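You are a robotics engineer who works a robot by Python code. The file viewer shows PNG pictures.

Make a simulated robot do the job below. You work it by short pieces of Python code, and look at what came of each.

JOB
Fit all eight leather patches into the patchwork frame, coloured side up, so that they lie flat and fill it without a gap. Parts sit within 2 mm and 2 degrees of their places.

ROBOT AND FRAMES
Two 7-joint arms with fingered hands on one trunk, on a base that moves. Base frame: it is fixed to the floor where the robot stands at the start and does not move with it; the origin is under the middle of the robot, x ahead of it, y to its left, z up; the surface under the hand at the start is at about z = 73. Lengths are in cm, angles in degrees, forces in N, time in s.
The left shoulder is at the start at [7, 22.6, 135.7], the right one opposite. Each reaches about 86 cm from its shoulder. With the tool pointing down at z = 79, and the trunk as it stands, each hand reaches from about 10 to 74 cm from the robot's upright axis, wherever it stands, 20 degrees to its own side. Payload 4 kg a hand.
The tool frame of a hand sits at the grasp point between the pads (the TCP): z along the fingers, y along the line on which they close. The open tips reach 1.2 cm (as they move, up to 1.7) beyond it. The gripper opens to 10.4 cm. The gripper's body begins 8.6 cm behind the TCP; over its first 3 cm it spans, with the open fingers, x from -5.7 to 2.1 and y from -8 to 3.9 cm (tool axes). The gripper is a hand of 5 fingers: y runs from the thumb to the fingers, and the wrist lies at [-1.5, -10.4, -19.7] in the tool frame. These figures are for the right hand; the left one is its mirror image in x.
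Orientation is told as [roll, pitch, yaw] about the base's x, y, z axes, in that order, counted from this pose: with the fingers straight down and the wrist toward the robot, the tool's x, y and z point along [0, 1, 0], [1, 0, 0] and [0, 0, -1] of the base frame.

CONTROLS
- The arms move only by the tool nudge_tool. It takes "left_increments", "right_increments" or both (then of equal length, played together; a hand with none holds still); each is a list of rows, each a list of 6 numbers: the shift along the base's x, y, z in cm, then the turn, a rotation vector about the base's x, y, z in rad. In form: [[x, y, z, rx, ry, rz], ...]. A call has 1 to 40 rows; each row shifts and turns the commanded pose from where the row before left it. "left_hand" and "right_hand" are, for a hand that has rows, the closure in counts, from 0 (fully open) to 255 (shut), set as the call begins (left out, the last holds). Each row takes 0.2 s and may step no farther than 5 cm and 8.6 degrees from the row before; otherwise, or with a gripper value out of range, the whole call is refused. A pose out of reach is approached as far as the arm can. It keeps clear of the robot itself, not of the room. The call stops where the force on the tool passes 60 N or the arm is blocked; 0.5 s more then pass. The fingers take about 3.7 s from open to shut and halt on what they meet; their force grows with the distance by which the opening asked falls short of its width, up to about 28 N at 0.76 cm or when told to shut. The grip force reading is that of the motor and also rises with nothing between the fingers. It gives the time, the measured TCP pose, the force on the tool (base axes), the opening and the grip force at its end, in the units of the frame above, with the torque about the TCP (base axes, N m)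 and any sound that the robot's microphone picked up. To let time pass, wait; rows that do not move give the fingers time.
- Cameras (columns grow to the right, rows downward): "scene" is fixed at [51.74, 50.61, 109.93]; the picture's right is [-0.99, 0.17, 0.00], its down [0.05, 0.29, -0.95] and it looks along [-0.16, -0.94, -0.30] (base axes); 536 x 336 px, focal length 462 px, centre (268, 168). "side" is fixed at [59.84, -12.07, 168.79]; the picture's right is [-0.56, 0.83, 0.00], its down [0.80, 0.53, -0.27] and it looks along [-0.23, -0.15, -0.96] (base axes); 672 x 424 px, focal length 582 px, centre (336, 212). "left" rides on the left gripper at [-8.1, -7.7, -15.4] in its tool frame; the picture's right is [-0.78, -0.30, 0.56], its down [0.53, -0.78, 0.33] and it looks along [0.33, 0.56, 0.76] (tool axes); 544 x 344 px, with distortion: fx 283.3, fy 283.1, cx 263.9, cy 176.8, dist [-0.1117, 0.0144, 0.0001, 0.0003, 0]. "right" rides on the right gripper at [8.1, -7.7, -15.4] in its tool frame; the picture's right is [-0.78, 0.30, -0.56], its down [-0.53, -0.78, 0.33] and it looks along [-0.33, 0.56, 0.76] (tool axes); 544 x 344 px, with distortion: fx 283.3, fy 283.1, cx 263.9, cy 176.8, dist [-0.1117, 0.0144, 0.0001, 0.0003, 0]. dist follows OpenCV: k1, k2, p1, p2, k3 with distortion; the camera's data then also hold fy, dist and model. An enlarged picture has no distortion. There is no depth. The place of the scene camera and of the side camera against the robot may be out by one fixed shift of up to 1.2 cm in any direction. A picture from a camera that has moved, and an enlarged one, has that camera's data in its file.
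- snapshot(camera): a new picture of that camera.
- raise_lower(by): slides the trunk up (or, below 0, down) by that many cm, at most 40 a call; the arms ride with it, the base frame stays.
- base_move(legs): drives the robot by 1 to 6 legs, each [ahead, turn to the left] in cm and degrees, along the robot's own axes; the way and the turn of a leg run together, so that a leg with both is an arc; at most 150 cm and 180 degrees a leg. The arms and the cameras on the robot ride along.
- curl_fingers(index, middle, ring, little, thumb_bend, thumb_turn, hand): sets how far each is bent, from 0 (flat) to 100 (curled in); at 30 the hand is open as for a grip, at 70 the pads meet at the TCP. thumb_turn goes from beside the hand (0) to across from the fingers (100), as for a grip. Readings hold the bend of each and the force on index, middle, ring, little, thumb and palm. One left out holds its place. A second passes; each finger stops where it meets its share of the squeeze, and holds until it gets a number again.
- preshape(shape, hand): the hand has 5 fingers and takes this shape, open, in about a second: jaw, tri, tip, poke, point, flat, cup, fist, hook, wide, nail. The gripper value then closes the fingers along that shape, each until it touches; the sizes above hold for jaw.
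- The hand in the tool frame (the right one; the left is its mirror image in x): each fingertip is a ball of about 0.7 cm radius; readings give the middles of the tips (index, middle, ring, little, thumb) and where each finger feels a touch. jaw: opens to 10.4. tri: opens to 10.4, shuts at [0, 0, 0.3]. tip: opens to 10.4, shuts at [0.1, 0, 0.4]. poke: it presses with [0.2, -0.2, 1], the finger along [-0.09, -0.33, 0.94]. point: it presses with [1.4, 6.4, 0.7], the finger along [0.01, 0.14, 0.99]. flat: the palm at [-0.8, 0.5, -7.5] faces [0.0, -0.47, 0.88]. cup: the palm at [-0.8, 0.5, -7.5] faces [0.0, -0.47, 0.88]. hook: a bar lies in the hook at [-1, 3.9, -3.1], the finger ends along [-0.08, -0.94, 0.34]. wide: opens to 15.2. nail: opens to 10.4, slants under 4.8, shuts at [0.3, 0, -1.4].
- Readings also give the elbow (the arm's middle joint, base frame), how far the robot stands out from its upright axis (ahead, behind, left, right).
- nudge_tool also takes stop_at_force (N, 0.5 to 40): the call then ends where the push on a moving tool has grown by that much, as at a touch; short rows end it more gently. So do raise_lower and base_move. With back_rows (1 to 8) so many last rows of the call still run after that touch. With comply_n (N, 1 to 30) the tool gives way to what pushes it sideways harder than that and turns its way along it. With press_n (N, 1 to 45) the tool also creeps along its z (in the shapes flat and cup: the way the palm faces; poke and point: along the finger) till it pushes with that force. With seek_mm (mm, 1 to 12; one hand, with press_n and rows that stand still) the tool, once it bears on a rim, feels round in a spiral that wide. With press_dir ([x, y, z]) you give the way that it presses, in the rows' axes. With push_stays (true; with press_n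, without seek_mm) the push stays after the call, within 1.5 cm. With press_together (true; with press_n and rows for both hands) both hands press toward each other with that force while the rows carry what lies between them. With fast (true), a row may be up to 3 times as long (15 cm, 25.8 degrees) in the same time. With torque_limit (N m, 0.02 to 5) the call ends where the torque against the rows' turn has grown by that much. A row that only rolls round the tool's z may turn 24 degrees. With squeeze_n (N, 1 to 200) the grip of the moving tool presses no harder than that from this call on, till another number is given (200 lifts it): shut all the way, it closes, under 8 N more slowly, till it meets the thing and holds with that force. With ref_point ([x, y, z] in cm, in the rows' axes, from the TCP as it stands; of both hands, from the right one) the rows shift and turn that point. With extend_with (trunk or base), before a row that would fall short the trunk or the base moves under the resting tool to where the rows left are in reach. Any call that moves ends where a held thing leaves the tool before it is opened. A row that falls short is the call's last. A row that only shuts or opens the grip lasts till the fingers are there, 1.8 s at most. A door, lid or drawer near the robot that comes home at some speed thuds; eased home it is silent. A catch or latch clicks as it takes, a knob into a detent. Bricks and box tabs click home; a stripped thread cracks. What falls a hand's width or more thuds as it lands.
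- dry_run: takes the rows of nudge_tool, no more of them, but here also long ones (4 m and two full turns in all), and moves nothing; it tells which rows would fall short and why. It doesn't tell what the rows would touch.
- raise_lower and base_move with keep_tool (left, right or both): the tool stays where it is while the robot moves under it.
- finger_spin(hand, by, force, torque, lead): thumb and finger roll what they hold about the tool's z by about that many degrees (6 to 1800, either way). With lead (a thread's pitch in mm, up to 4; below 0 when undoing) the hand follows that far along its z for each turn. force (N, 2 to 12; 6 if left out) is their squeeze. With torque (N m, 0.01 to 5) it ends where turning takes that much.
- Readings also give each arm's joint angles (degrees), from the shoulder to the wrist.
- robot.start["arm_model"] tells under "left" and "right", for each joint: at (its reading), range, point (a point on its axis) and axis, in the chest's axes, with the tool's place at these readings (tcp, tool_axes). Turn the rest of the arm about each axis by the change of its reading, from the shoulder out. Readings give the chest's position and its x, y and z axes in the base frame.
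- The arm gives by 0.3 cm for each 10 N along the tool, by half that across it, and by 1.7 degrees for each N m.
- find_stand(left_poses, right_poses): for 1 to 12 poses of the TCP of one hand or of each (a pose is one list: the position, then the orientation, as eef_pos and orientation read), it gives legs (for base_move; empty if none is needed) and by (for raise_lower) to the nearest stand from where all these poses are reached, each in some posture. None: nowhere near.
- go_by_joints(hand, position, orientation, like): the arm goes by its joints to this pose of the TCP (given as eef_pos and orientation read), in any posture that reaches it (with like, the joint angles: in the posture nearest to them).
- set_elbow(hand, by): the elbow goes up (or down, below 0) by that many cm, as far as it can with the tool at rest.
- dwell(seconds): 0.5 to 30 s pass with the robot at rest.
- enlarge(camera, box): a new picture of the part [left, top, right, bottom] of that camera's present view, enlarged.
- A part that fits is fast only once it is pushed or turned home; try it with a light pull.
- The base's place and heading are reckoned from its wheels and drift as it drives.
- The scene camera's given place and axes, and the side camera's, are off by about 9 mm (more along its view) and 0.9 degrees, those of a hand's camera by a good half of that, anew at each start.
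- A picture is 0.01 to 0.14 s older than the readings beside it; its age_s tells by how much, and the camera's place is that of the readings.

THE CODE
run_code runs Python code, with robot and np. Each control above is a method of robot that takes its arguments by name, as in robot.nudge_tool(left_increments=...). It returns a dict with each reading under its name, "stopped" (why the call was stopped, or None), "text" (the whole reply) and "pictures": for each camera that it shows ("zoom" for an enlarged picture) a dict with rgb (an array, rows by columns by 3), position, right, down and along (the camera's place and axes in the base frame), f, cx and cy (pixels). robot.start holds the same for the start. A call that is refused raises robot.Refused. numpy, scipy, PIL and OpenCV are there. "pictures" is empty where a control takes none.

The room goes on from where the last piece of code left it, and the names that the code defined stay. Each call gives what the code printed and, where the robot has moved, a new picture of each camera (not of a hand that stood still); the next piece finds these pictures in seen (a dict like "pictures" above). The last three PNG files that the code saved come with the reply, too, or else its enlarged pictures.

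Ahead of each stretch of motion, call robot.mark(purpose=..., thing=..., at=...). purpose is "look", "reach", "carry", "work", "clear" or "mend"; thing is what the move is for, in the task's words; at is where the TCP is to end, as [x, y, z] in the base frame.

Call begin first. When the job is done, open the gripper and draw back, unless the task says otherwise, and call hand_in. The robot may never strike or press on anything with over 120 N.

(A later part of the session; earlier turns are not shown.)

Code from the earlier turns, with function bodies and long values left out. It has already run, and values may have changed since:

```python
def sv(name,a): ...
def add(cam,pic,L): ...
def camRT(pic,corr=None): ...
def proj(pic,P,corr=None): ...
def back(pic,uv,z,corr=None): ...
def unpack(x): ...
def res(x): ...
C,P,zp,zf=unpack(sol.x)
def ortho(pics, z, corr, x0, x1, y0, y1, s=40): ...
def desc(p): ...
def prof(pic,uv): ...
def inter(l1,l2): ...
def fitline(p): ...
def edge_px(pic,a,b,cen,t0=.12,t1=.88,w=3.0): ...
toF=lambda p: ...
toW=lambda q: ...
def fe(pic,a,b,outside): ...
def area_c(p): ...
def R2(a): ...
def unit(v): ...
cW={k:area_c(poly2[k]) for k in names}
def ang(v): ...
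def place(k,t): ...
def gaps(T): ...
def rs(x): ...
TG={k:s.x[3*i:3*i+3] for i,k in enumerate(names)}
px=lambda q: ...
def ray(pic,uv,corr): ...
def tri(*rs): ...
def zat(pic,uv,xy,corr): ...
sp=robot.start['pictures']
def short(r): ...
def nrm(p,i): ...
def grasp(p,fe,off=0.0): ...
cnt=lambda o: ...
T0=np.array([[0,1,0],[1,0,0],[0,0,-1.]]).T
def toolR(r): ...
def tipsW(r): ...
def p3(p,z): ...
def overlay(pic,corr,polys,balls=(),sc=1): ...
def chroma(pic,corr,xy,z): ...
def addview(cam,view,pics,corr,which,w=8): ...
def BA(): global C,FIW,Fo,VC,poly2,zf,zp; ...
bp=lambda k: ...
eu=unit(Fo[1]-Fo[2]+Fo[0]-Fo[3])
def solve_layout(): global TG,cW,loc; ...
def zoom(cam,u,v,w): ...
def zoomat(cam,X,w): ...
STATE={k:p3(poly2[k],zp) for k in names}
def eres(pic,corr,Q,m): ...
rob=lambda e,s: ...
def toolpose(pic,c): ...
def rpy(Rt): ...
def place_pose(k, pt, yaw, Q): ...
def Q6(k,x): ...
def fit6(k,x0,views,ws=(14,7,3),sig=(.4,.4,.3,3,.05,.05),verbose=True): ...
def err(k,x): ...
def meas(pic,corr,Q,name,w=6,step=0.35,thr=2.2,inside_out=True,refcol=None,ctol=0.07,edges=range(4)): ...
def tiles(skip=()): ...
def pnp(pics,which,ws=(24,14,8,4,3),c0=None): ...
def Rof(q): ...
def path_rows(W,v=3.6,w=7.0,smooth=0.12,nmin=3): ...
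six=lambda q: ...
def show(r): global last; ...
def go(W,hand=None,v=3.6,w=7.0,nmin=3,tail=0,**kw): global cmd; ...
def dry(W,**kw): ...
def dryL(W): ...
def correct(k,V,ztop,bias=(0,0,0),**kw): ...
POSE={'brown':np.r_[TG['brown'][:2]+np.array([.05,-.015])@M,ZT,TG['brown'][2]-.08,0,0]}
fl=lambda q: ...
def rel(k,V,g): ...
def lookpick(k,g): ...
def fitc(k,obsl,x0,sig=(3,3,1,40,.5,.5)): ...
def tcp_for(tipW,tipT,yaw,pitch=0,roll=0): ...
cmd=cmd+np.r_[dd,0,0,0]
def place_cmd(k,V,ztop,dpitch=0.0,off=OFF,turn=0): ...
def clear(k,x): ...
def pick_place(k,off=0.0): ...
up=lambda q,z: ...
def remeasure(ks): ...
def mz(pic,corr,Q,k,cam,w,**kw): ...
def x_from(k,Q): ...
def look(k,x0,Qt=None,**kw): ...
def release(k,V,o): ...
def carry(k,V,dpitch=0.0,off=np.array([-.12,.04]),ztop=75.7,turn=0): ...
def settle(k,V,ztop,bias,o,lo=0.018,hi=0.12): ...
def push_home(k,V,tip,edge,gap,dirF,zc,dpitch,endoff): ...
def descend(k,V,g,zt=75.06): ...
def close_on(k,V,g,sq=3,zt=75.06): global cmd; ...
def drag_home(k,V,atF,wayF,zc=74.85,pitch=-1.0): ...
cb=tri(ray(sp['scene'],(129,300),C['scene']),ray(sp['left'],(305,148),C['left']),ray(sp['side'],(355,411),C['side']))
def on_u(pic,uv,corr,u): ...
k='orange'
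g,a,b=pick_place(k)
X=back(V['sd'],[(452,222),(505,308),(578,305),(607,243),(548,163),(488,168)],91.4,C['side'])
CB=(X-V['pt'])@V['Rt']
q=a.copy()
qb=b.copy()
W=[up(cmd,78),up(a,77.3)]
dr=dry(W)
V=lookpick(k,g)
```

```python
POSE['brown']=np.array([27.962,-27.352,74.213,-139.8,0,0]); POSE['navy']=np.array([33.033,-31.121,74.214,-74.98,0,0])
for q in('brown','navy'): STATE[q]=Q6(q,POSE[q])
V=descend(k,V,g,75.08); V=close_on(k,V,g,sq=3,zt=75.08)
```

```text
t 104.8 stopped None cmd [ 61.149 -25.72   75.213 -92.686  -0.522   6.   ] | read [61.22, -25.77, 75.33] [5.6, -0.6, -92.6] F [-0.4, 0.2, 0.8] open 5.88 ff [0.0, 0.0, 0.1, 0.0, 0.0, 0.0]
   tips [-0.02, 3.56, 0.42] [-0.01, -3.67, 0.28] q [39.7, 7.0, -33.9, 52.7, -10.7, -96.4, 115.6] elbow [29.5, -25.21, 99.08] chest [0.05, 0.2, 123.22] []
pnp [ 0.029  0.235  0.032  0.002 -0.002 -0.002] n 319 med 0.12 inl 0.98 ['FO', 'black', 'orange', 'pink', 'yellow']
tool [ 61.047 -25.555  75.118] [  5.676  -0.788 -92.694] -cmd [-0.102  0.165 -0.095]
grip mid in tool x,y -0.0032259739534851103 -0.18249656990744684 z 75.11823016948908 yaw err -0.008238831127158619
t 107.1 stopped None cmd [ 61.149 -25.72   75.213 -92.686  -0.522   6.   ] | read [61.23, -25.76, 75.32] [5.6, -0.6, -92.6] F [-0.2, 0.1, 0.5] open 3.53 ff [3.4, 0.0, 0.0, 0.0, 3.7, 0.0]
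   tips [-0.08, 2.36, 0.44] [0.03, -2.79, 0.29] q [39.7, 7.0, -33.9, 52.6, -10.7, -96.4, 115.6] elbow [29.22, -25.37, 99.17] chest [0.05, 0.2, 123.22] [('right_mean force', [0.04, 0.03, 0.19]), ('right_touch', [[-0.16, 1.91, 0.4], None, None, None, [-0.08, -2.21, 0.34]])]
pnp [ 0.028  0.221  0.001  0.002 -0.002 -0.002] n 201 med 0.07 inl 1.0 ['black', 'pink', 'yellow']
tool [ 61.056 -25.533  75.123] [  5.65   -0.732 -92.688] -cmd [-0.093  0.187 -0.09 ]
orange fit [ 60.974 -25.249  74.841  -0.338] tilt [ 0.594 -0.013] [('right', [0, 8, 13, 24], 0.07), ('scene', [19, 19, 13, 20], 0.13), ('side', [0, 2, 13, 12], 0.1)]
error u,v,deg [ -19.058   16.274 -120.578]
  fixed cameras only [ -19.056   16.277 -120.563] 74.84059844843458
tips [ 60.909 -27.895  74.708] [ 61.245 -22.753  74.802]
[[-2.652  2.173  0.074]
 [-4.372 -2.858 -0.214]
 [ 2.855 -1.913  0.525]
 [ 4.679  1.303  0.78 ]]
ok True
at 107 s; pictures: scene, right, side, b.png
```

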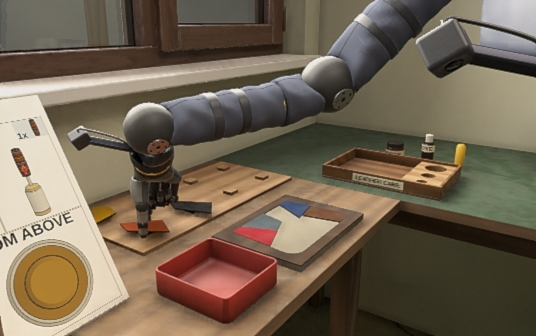

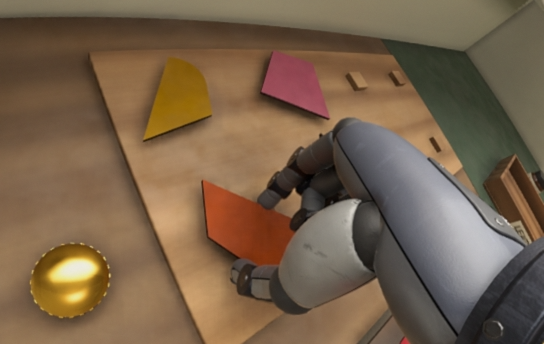

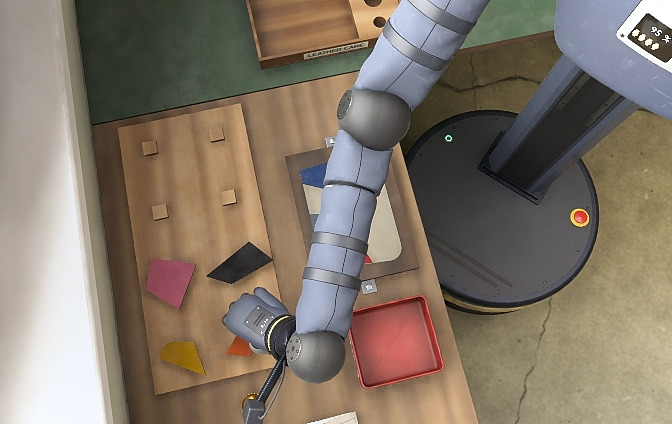

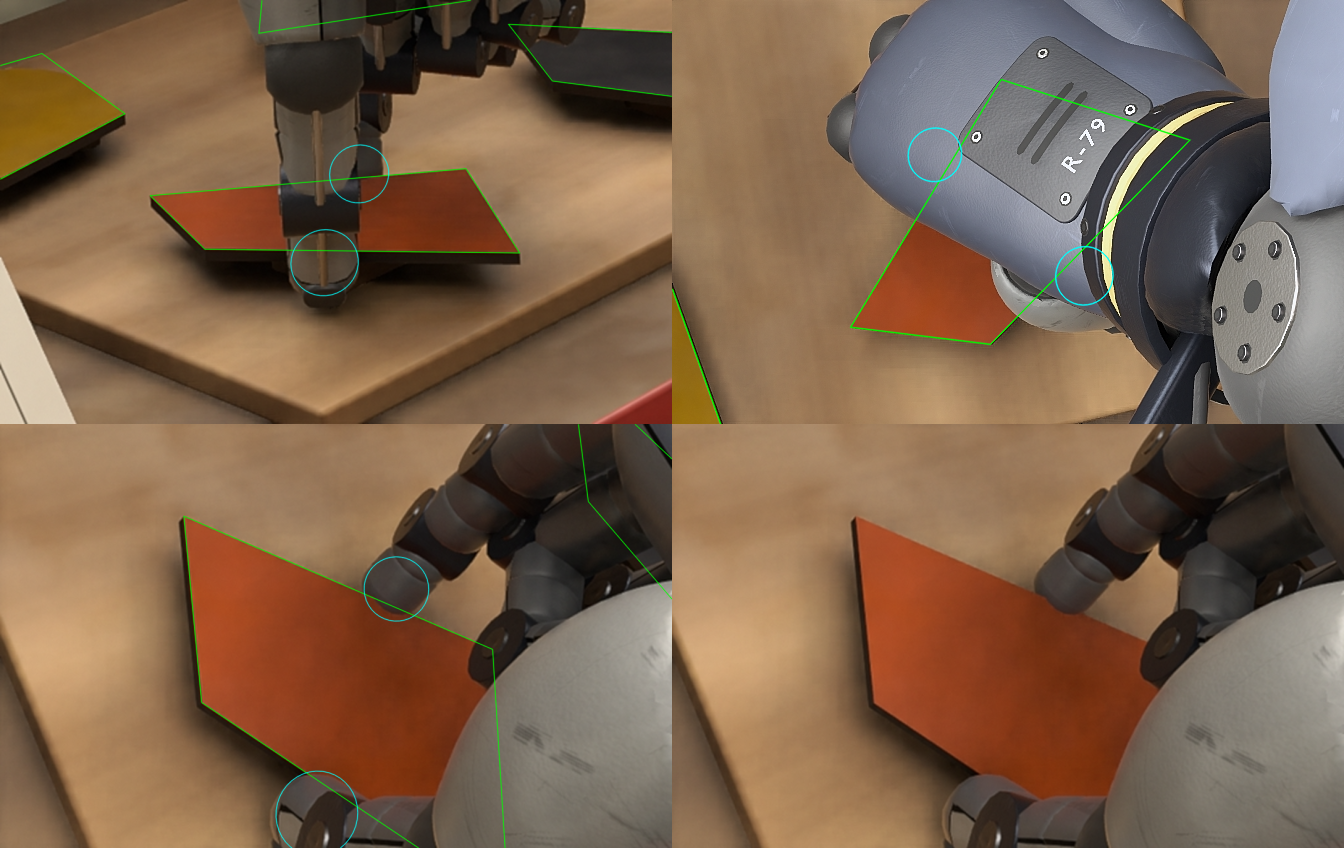

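```python
V=carry(k,V,dpitch=1.2,ztop=75.8,off=np.array([-.05,.03]))
```

```text
['every row is in reach']
t 112.2 stopped None cmd [ 36.334 -27.916  76.076  27.892   0.678   6.   ] | read [36.28, -27.88, 76.14] [5.8, 0.9, 28.3] F [1.1, -0.1, -0.7] open 3.53 ff [3.5, 0.0, 0.0, 0.1, 3.5, 0.1]
   tips [-0.08, 2.36, 0.44] [0.03, -2.79, 0.29] q [9.3, 73.6, -56.2, 115.2, 35.3, -23.9, 31.8] elbow [9.88, -53.83, 112.61] chest [0.05, 0.09, 123.33] [('right_mean force', [0.36, 0.47, -0.12]), ('right_touch', [[-0.06, 1.95, 0.41], None, None, None, [-0.03, -2.24, 0.28]])]
pnp [-0.076  0.191 -0.081 -0.005 -0.003  0.   ] n 456 med 0.46 inl 0.72 ['FI', 'FO', 'brown', 'grey', 'navy', 'red']
tool [ 36.244 -27.965  75.91 ] [ 5.814  0.559 28.441] -cmd [-0.09  -0.049 -0.166]
  from the hand [0.085 0.027 0.552] 75.63460036076987
orange fit [ 36.025 -28.176  75.695 120.895] tilt [-1.051  2.271] [('right', [0, 9, 13, 24], 0.23), ('scene', [9, 26, 13, 17], 0.15), ('side', [1, 5, 13, 14], 0.27)]
error u,v,deg [0.087 0.012 0.655]
  fixed cameras only [0.076 0.002 0.714] 75.70014136971933
tips [ 38.332 -26.874  75.441] [ 33.76  -29.243  75.652]
[[-2.63   2.169  0.042]
 [-4.355 -2.857 -0.3  ]
 [ 2.873 -1.925  0.448]
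 [ 4.7    1.286  0.738]]
clearances {'F0': (0.052, -0.002), 'grey': (0.204, 0.258), 'navy': (0.067, -0.041)}
at 112 s; pictures: scene, right, side, b.png
```

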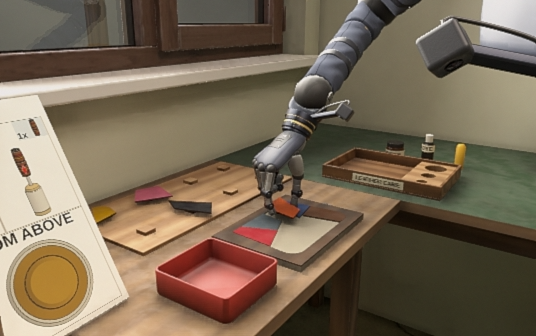

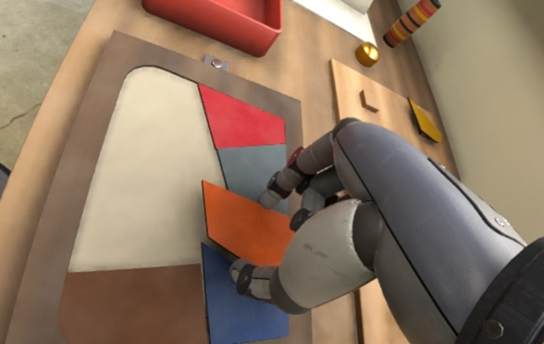

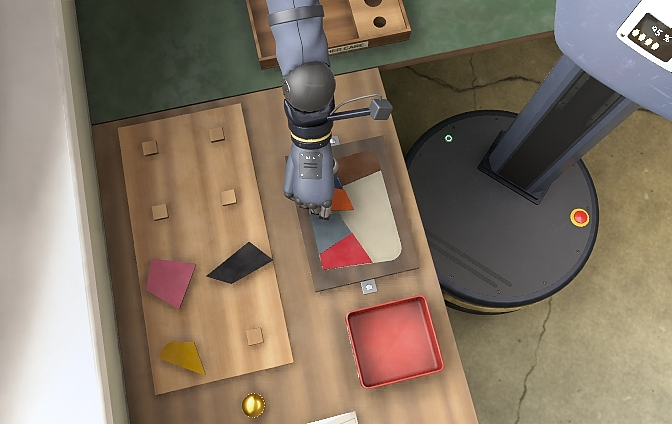

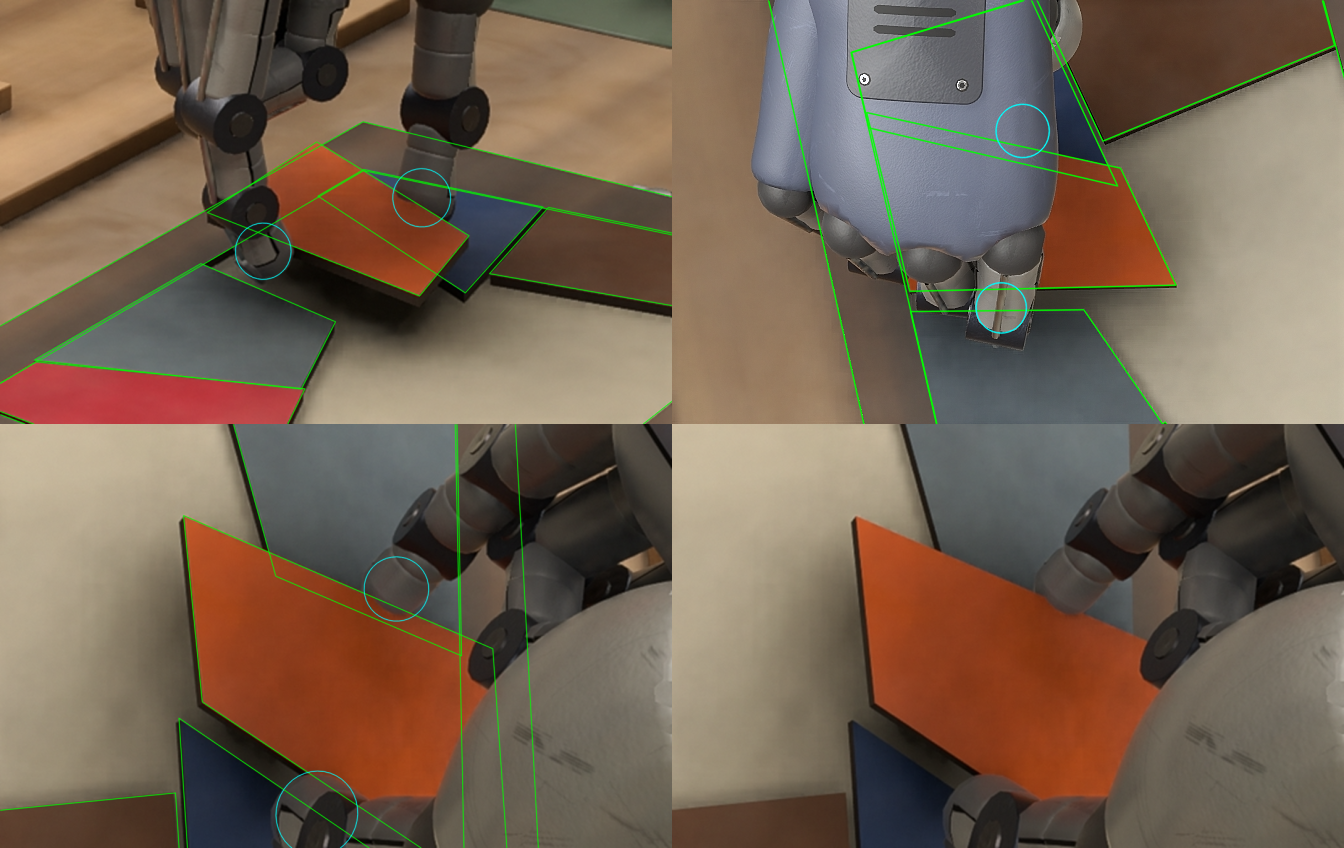

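```python
V=settle(k,V,75.29,(-.06,-.015,0),5.7,lo=.03,hi=.1)
```

```text
t 113.5 stopped None cmd [ 36.417 -27.792  75.671  27.237   0.678   6.   ] | read [36.51, -27.9, 75.78] [5.8, 0.8, 27.3] F [0.0, -0.1, 0.8] open 3.53 ff [3.5, 0.0, 0.0, 0.0, 3.5, 0.1]
   tips [-0.08, 2.36, 0.44] [0.03, -2.79, 0.29] q [8.5, 72.7, -55.4, 114.8, 33.6, -24.4, 33.5] elbow [9.77, -53.37, 112.09] chest [0.05, 0.09, 123.33] [('right_mean force', [0.1, -0.08, -0.1]), ('right_touch', [[-0.19, 1.94, 0.43], None, None, None, [-0.12, -2.26, 0.31]])]
pnp [ 0.045  0.156  0.057 -0.003 -0.001  0.   ] n 452 med 0.38 inl 0.81 ['FI', 'FO', 'brown', 'grey', 'navy', 'red', 'yellow']
tool [ 36.37  -27.856  75.557] [ 5.855  0.624 27.414] -cmd [-0.047 -0.063 -0.114]
  from the hand [-0.079  0.023 -0.372] 75.34231301400158
orange fit [ 36.153 -28.06   75.329 119.899] tilt [-1.015  2.265] [('right', [0, 9, 13, 24], 0.27), ('scene', [9, 26, 13, 17], 0.07), ('side', [0, 5, 13, 15], 0.17)]
error u,v,deg [-0.085  0.027 -0.341]
  fixed cameras only [-0.096  0.017 -0.252] 75.33370190576467
tips [ 38.476 -26.802  75.086] [ 33.863 -29.089  75.302]
clearances {'F0': (0.011, 0.049), 'grey': (0.081, 0.051), 'navy': (0.148, 0.168)}
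at 114 s; pictures: scene, right, side, b.png
```

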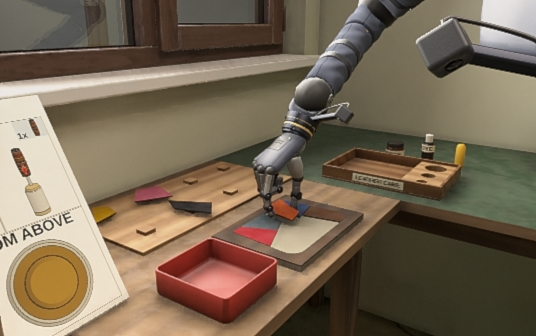

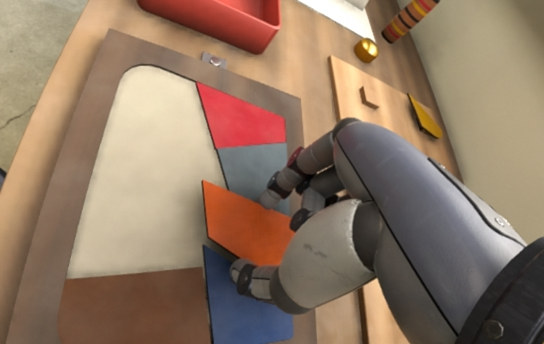

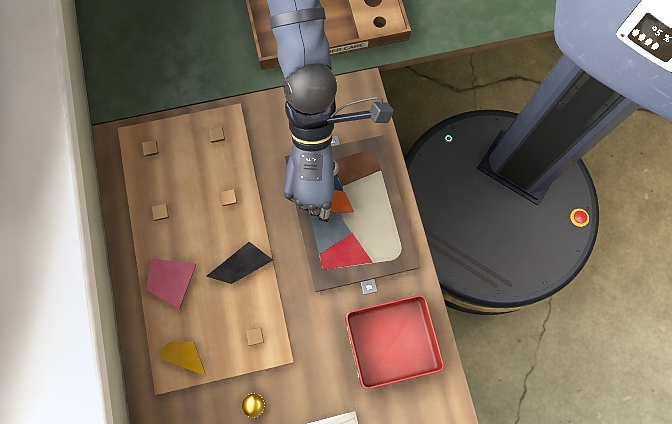

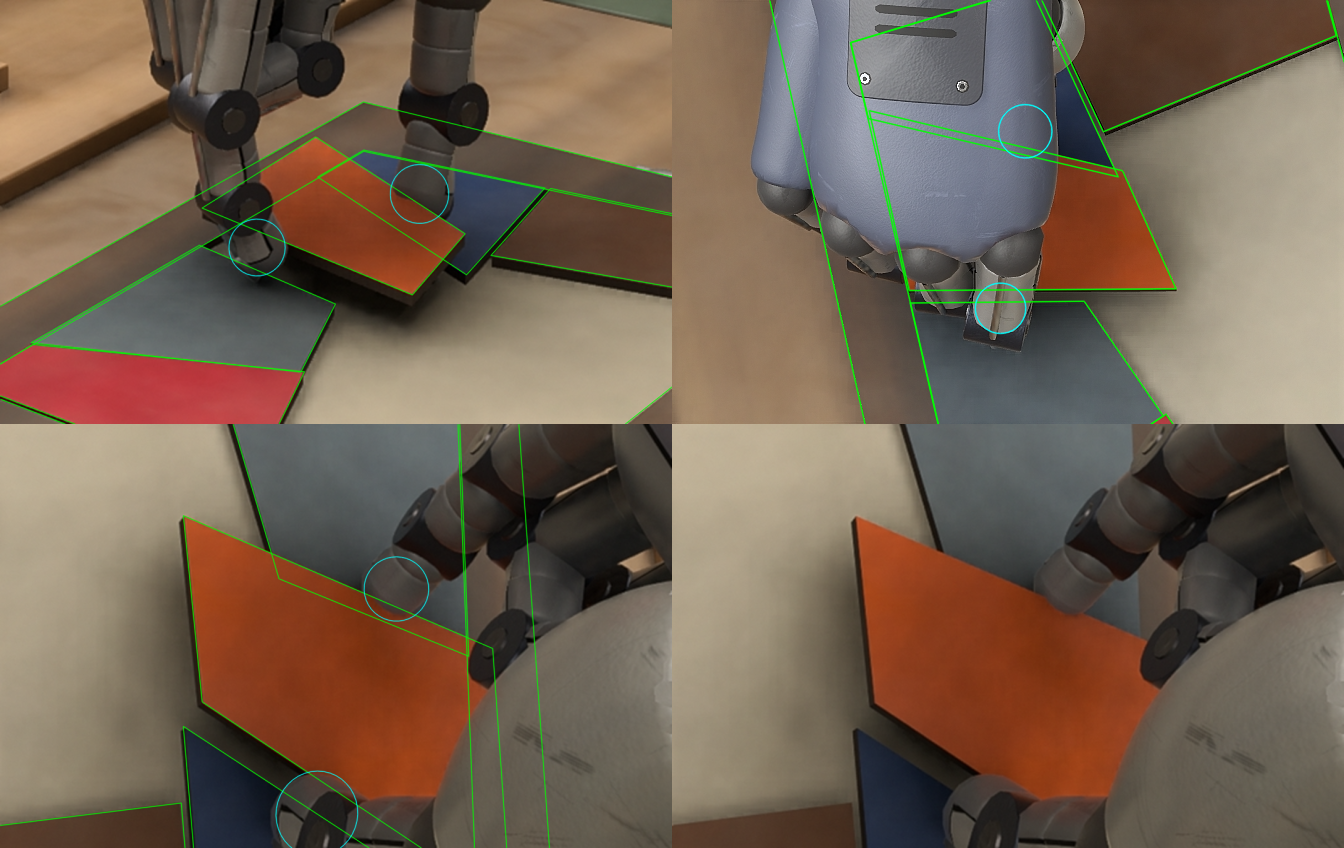

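```python
V=release(k,V,5.5)
```

```text
t 114.9 stopped None cmd [ 36.417 -27.792  75.671  27.237   0.678   6.   ] | read [36.52, -27.92, 75.79] [5.8, 0.8, 27.3] F [-0.2, 0.3, -0.5] open 5.48 ff [0.1, 0.0, 0.1, 0.1, 0.0, 0.0]
   tips [0.03, 3.36, 0.38] [-0.04, -3.65, 0.33] q [8.5, 72.7, -55.4, 114.8, 33.6, -24.4, 33.5] elbow [9.77, -53.37, 112.09] chest [0.05, 0.09, 123.33] [('right_mean force', [0.09, -0.03, -0.08])]
pnp [ 0.043  0.158  0.06  -0.003 -0.001 -0.   ] n 495 med 0.35 inl 0.83 ['FI', 'FO', 'brown', 'grey', 'navy', 'red', 'yellow']
tool [ 36.384 -27.872  75.568] [ 5.83   0.619 27.414] -cmd [-0.033 -0.08  -0.103]
orange fit [ 36.149 -28.047  74.212 119.422] tilt [-0.148 -0.009] [('right', [6, 16, 13, 28], 0.24), ('scene', [12, 27, 13, 22], 0.1), ('side', [0, 6, 13, 15], 0.37)]
error u,v,deg [-0.091  0.015 -0.818]
  fixed cameras only [-0.104  0.005 -0.798] 74.2185964845761
tips [ 39.331 -26.266  75.156] [ 33.143 -29.56   75.275]
clearances {'F0': (0.011, 0.093), 'grey': (0.101, 0.03), 'navy': (0.11, 0.191)}
shift in the fall [-0.006 -0.012 -0.476]
at 115 s; pictures: scene, right, side, b.png
```

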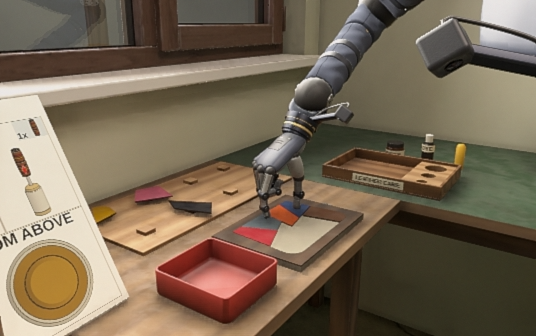

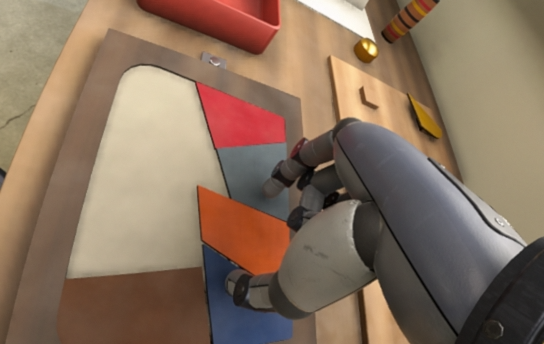

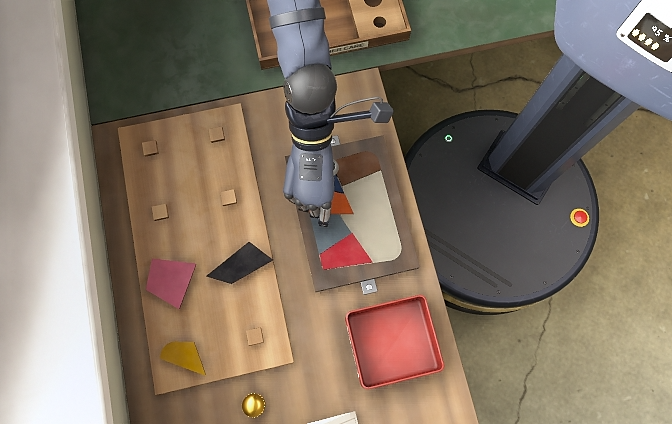

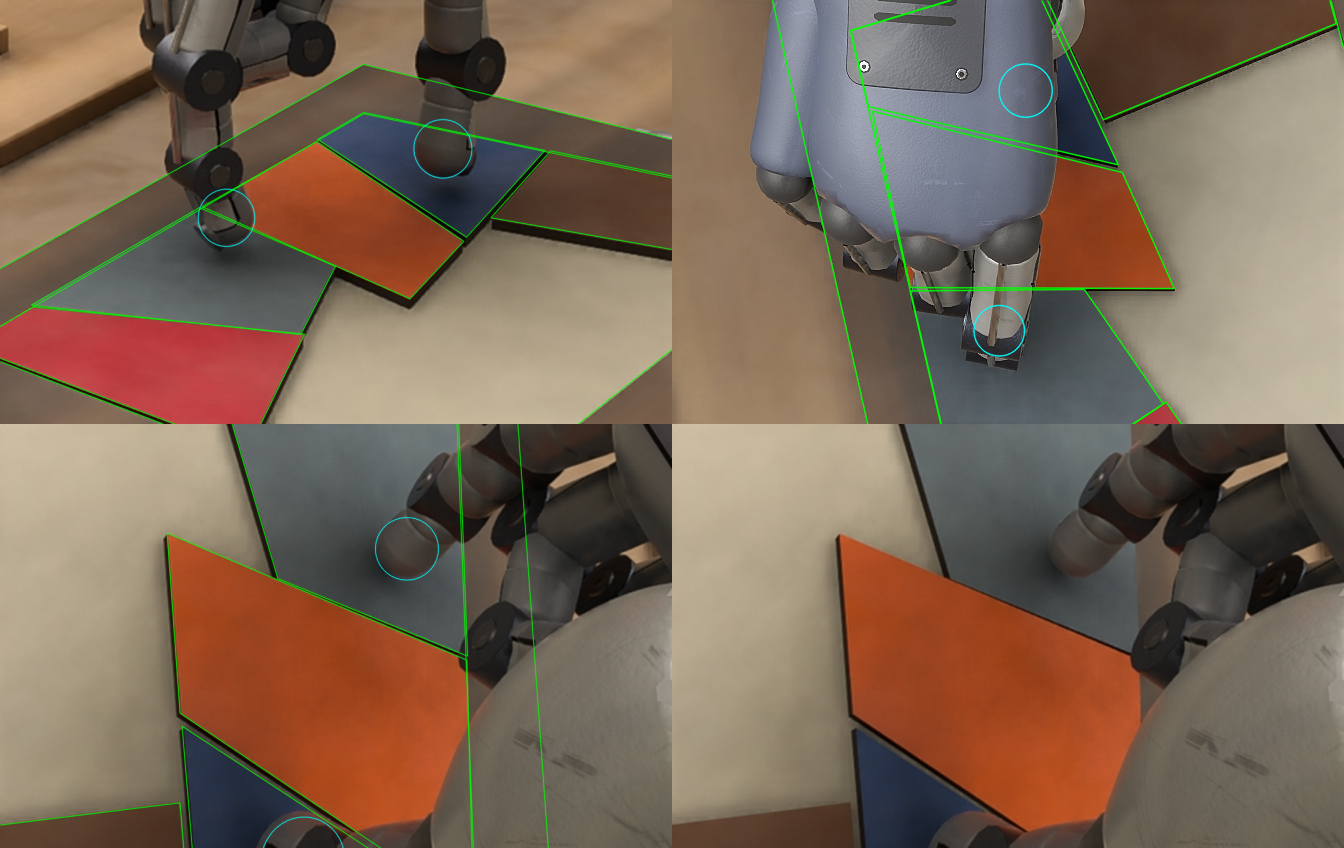

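```python
Q=STATE[k][:,:2]; n=nrm(Q,3); cp=Q[3]+1.2*unit(Q[0]-Q[3])
G=STATE['grey'][:,:2]
def cmd_for_tip(V,tip,Xw,dq=(0,0,0)):
    q=cmd+np.r_[0,0,0,dq]; Rn=(Rof(q)*Rof(cmd).inv()).as_matrix()@V['Rt']
    q[:3]=np.array(Xw)-Rn@np.array(last['right_fingertips'][tip])-(V['pt']-cmd[:3]); return q,q[:3]+(V['pt']-cmd[:3])+Rn@np.array(last['right_fingertips'][4-tip])
w0,o0=cmd_for_tip(V,0,[*(cp+.9*n),75.2],(0,3.2,-6)); w1,o1=cmd_for_tip(V,0,[*(cp+.8*n),74.74],(0,4.0,-6)); w2,o2=cmd_for_tip(V,0,[*(cp+(.43-.13)*n),74.74],(0,4.0,-6))
print('from grey edge',(cp+.8*n-G[1])@nrm(G,1),'thumb',o1)
robot.mark(purpose='work',thing='orange leather patch',at=fl(w2))
r=go([w0,w1,w2],v=0.5,stop_at_force=5)
V=look(k,POSE[k]+np.r_[.04*eu,0,.8,0,0],ws=(9,5,3)); clear(k,V['x']); POSE[k]=V['x']; STATE[k]=Q6(k,V['x'])
```

```text
from grey edge 0.6811660593638087 thumb [ 30.53  -26.855  75.357]
t 118.0 stopped None cmd [ 33.382 -25.33   75.494  27.237   4.678   0.   ] | read [33.47, -25.37, 75.58] [0.0, 4.5, 27.4] F [1.2, -0.8, 0.1] open 5.49 ff [0.0, 0.0, 0.0, 0.0, 0.0, 0.0]
   tips [0.03, 3.36, 0.38] [-0.04, -3.65, 0.33] q [2.9, 68.7, -52.4, 122.5, 18.9, -39.0, 41.1] elbow [8.83, -52.78, 109.58] chest [0.05, 0.1, 123.33] []
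pnp [-0.052  0.175  0.059 -0.005 -0.002 -0.001] n 457 med 0.34 inl 0.81 ['FI', 'FO', 'black', 'brown', 'grey', 'navy', 'red', 'yellow']
tool [ 33.392 -25.348  75.436] [ 0.036  4.204 27.566] -cmd [ 0.01  -0.018 -0.058]
orange fit [ 36.145 -28.052  74.211 119.368] tilt [-0.205  0.074] [('right', [0, 8, 13, 14], 0.35), ('scene', [19, 15, 13, 20], 0.09), ('side', [19, 6, 0, 17], 0.25)]
error u,v,deg [-0.086  0.015 -0.872]
  fixed cameras only [-0.099  0.009 -0.901] 74.21919987236855
tips [ 36.324 -23.783  74.811] [ 30.162 -27.079  75.374]
clearances {'F0': (0.009, 0.097), 'grey': (0.11, 0.034), 'navy': (0.101, 0.188)}
at 118 s; pictures: scene, right, side, b.png
```

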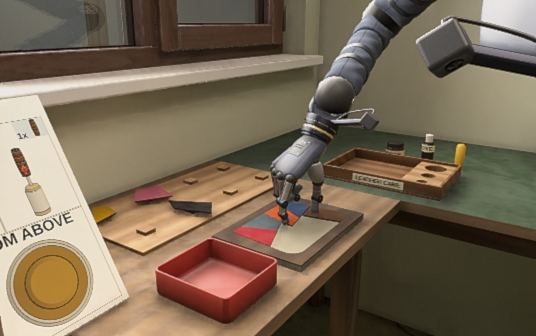

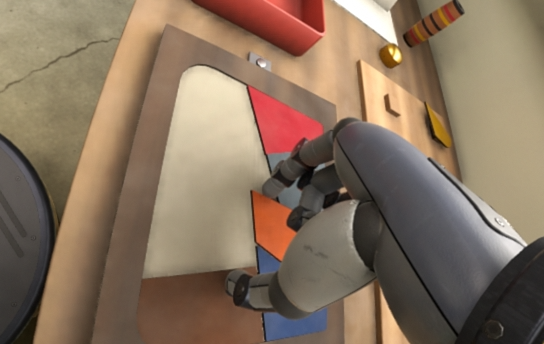

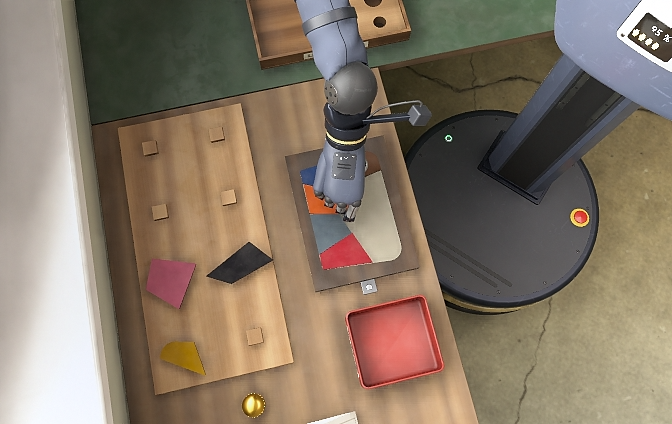

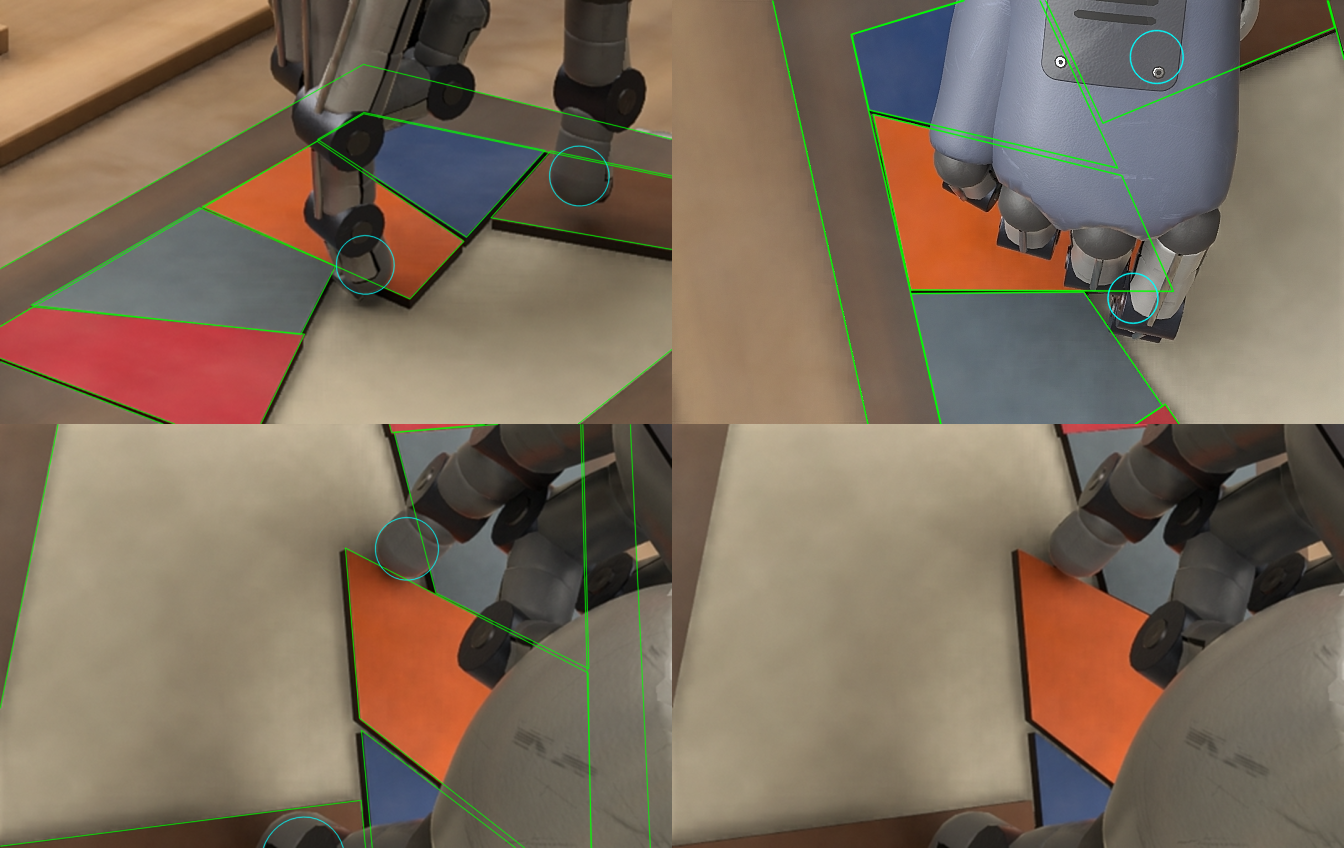

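```python
print((V['tw'][0][:2]-Q[3])@n)
w2=cmd+np.r_[-.15*n,-.05,0,0,0]
robot.mark(purpose='work',thing='orange leather patch',at=fl(w2))
r=go([w2],v=0.5)
V=look(k,POSE[k]+np.r_[.04*eu,0,.8,0,0],ws=(9,5,3)); clear(k,V['x']); POSE[k]=V['x']; STATE[k]=Q6(k,V['x'])
print(toF(STATE[k])-toF(place(k,TG[k])))
```

```text
0.37621252678134753
t 118.9 stopped None cmd [ 33.258 -25.413  75.444  27.237   4.678   0.   ] | read [33.18, -25.45, 75.54] [0.0, 4.5, 27.4] F [0.6, 0.0, -0.1] open 5.49 ff [0.0, 0.0, 0.1, 0.0, 0.0, 0.0]
   tips [0.03, 3.36, 0.38] [-0.04, -3.65, 0.33] q [2.5, 68.9, -52.3, 122.6, 18.4, -38.8, 41.5] elbow [8.89, -52.82, 109.77] chest [0.04, 0.09, 123.33] []
pnp [-0.013  0.152 -0.024 -0.005 -0.     0.   ] n 477 med 0.31 inl 0.82 ['FI', 'FO', 'black', 'brown', 'grey', 'navy', 'red', 'yellow']
tool [ 33.193 -25.442  75.42 ] [-0.004  4.247 27.55 ] -cmd [-0.064 -0.029 -0.024]
orange fit [ 36.108 -28.122  74.212 119.939] tilt [-0.233  0.105] [('right', [0, 8, 13, 13], 0.51), ('scene', [19, 13, 13, 20], 0.11), ('side', [19, 6, 0, 19], 0.2)]
error u,v,deg [-0.008  0.036 -0.301]
  fixed cameras only [-0.018  0.029 -0.31 ] 74.21711699053985
tips [ 36.125 -23.879  74.793] [ 29.963 -27.172  75.362]
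clearances {'F0': (0.003, 0.038), 'grey': (0.152, 0.125), 'navy': (0.086, 0.101)}
[[ 0.008  0.044]
 [ 0.008  0.016]
 [-0.026  0.033]
 [-0.03   0.052]]
at 119 s; pictures: scene, side, b.png
```

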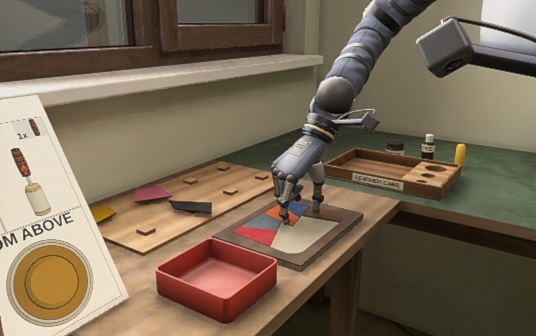

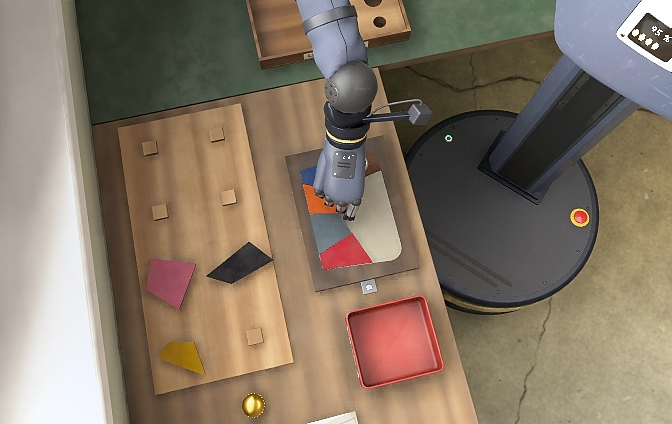

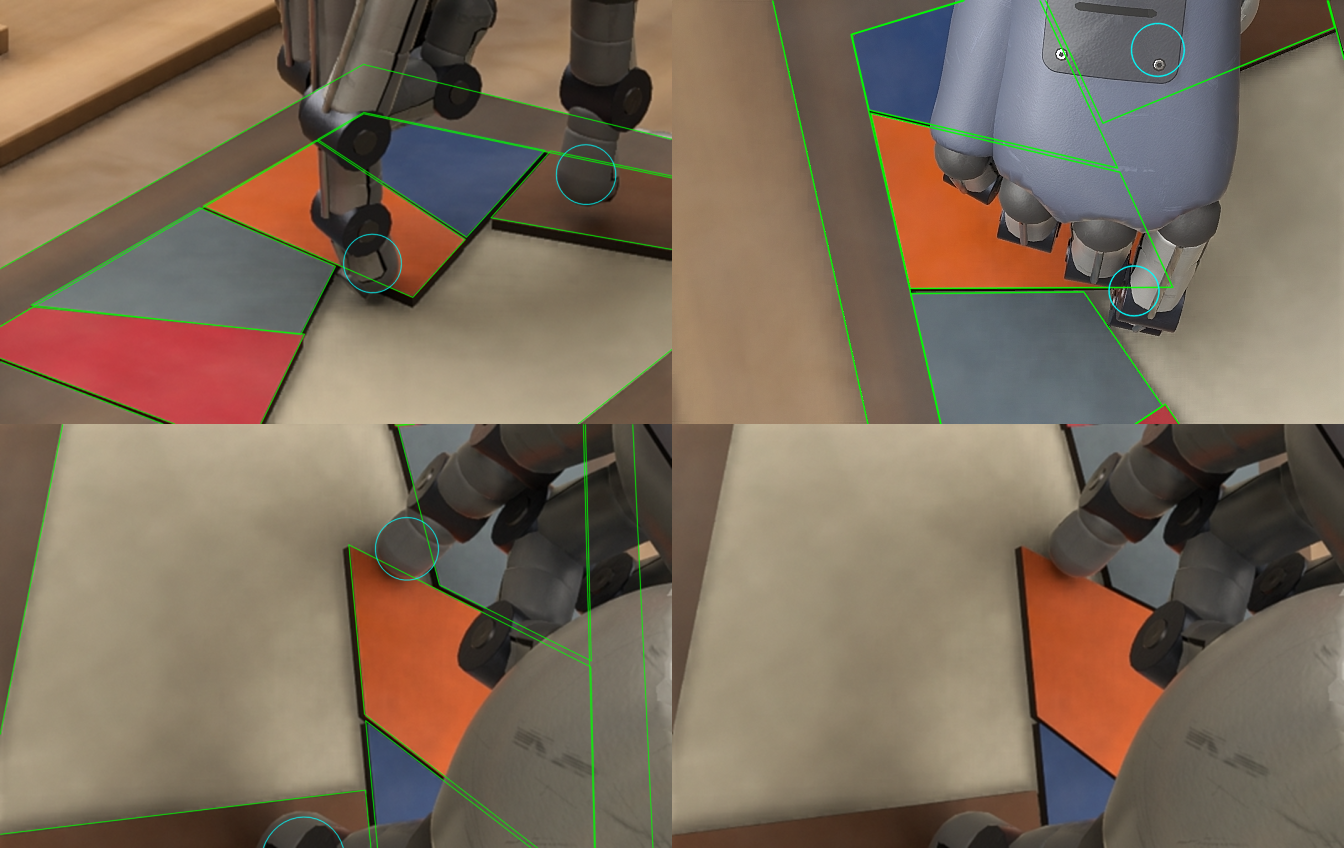

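```python
k='yellow'; g,a,b=pick_place(k); print(g)
W=[up(cmd,78)+np.r_[.5*n,0,0,-2,0],up(a,77.3)]; dr=dry(W+[a]); print(dr); assert dr==['every row is in reach']
robot.mark(purpose='reach',thing='yellow leather patch',at=fl(a))
r=go(W,hand=cnt(g['w']+1.6))
V=lookpick(k,g)
```

```text
{'mid': array([ 69.494, -32.675]), 'yaw': np.float64(23.190748062588767), 'w': np.float64(3.7416535911317044), 'mf': (np.float64(4.4946836845103615), np.float64(3.2320307821490997)), 'mt': (np.float64(3.8915044633759086), np.float64(1.3462881145703403))}
['every row is in reach']
t 122.4 stopped None cmd [ 69.567 -32.644  77.3    23.191  -1.      0.   ] | read [69.38, -32.6, 77.32] [-0.2, -0.8, 23.5] F [-0.3, 0.4, 0.4] open 5.34 ff [0.1, 0.0, 0.0, 0.1, 0.0, 0.1]
   tips [0.03, 3.36, 0.38] [-0.02, -3.49, 0.3] q [51.7, 31.5, -53.6, 41.0, 77.6, -40.1, -30.9] elbow [30.48, -38.26, 106.31] chest [0.05, 0.09, 123.28] []
pnp [-0.076  0.05  -0.059  0.001 -0.    -0.001] n 157 med 0.09 inl 1.0 ['yellow']
tool [ 69.442 -32.467  77.231] [-0.134 -0.857 23.584] -cmd [-0.125  0.176 -0.069]
grip mid in tool x,y -0.21110785458436004 -0.03589478722930706 z 77.2314362921823 yaw err 0.39313804027856847
at 122 s; pictures: scene, right, side, b.png
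```

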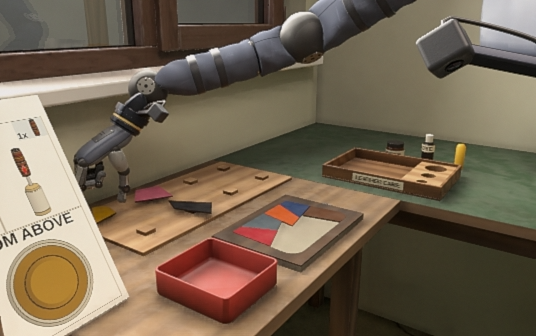

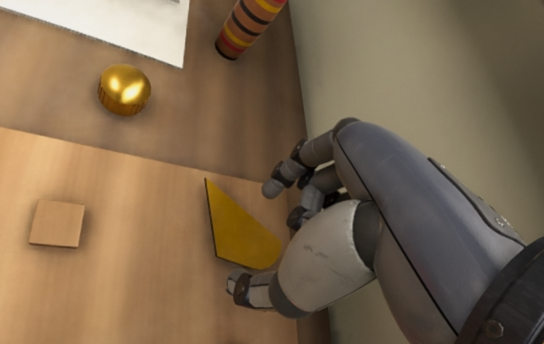

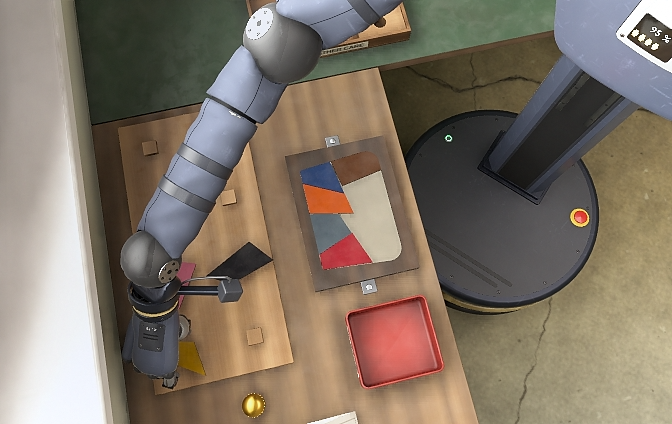

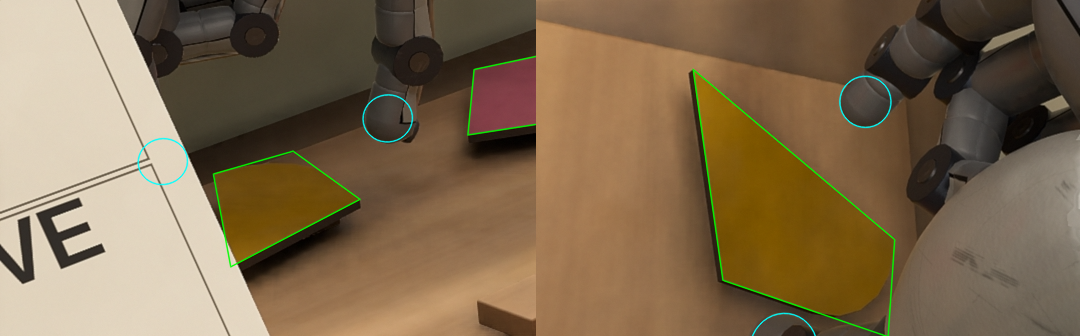

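```python
remeasure(['brown','red','grey','navy','orange'])
V=descend(k,V,g,75.08)
y=V['Rt'][:2,1]; dd=np.r_[g['mid']+.16*y-V['pt'][:2],75.07-V['pt'][2]]
if np.linalg.norm(dd[:2])<0.15: dd[:2]=0
if abs(dd[2])<0.05: dd[2]=0
r=robot.nudge_tool(right_increments=[[*map(float,dd),0.,0.,0.]]+[[0.]*6]*6,right_hand=255,squeeze_n=3); cmd=cmd+np.r_[dd,0,0,0]; show(r)
V=dict(r=r,p=[zoom('right',250,215,200)],sc=zoomat('scene',[*cW[k],zp],90),sd=zoomat('side',[*cW[k],zp],112))
x=fit6(k,np.r_[cW[k],zp,0,0,0],[('scene',V['sc'],C['scene']),('side',V['sd'],C['side'])],ws=(12,7,3),sig=(.5,.5,.03,6,.01,.01)); STATE[k]=Q6(k,x)
c=pnp(V['p'],[k]); pt,Rt=toolpose(V['p'][0],c); V.update(c=c,x=x,pt=pt,Rt=Rt,Qt=(Q6(k,x)-pt)@Rt); print(pt,rpy(Rt),V['Qt'])
sv('b.png',np.hstack([overlay(V['sc'],C['scene'],[STATE[k]]),overlay(V['p'][0],c,[STATE[k]])[:336]]))
b,x0=place_cmd(k,V,75.8,2.0,np.array([-.2,.08])); print(b)
for rise in (14,15.5,17):
    D=np.array([0,0,-rise,0,0,0]); m=up(cmd,78)*.7+.3*up(b,78)
    print(rise,dryL([up(cmd,78),m,up(b,78)+D,b+D]))
```

```text
brown fit [  27.956  -27.276   74.218 -139.721] tilt [-0.017 -0.186] [('scene', [27, 17, 22, 6], 0.23), ('side', [27, 17, 22, 6], 0.23)]
    error [ 0.01  -0.073  0.114]
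red fit [ 41.955 -20.427  74.218 -99.288] tilt [-0.158  0.179] [('scene', [31, 8, 25, 21], 0.22), ('side', [31, 8, 25, 22], 0.2)]
    error [ 0.028 -0.025  0.458]
grey fit [ 40.084 -24.939  74.221  65.265] tilt [-0.05 -0.15] [('scene', [18, 14, 24, 26], 0.11), ('side', [18, 14, 24, 27], 0.15)]
    error [-0.059  0.057  0.005]
navy fit [ 33.038 -31.114  74.218 -75.042] tilt [ 0.024 -0.092] [('scene', [21, 24, 7, 4], 0.08), ('side', [23, 27, 7, 19], 0.12)]
    error [ 0.008  0.043 -0.225]
orange fit [ 36.102 -28.115  74.213 120.108] tilt [-0.216  0.053] [('scene', [19, 27, 13, 28], 0.21), ('side', [19, 27, 13, 28], 0.17)]
    error [-0.009  0.027 -0.132]
t 123.7 stopped None cmd [ 69.766 -32.788  75.149  23.191  -0.943   0.   ] | read [69.84, -32.89, 74.94] [-0.2, -0.8, 23.5] F [0.4, -0.1, -0.5] open 5.34 ff [0.1, 0.0, 0.1, 0.0, 0.1, 0.0]
   tips [0.03, 3.36, 0.38] [-0.02, -3.49, 0.3] q [52.2, 27.1, -51.4, 31.7, 80.8, -38.6, -39.4] elbow [31.35, -36.41, 105.73] chest [0.06, 0.1, 123.28] []
pnp [-0.008 -0.125  0.07  -0.001 -0.    -0.002] n 157 med 0.08 inl 1.0 ['yellow']
tool [ 69.816 -32.696  75.064] [-0.27  -0.884 23.495] -cmd [ 0.05   0.091 -0.084]
grip mid in tool x,y 0.14766734954073804 -0.2870727881911655 z 75.06432016379215 yaw err 0.3044608717290771
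t 125.4 stopped None cmd [ 69.59  -32.703  75.149  23.191  -0.943   0.   ] | read [69.6, -32.65, 75.18] [-0.2, -0.8, 23.5] F [-0.7, -0.1, 0.9] open 3.48 ff [2.9, 0.0, 0.0, 0.0, 2.8, 0.0]
   tips [-0.01, 2.42, 0.43] [-0.03, -2.48, 0.31] q [51.7, 27.6, -51.7, 33.1, 80.2, -38.5, -38.2] elbow [31.01, -36.24, 105.63] chest [0.06, 0.1, 123.28] [('right_mean force', [0.07, 0.21, 0.04]), ('right_touch', [[0.12, 1.79, 0.38], None, None, None, [0.09, -1.91, 0.32]])]
yellow fit [ 69.77  -32.524  74.848   0.43 ] tilt [ 0.079 -0.086] [('scene', [20, 18, 1, 11], 0.14), ('side', [20, 15, 0, 5], 0.1)]
pnp [-0.103 -0.099 -0.031 -0.001  0.    -0.001] n 53 med 0.13 inl 0.91 ['yellow']
[ 69.601 -32.571  75.125] [-0.239 -0.823 23.439] [[ 1.301 -2.131  0.245]
 [ 4.428  2.484  0.287]
 [-3.214  1.34   0.309]
 [-3.874 -1.322  0.28 ]]
[  38.234  -15.919   76.083 -147.117    1.057    0.   ]
14 (5, ['every row is in reach'])
15.5 (5, ['every row is in reach'])
17 (5, ['every row is in reach'])
at 125 s; pictures: scene, right, side, b.png
```

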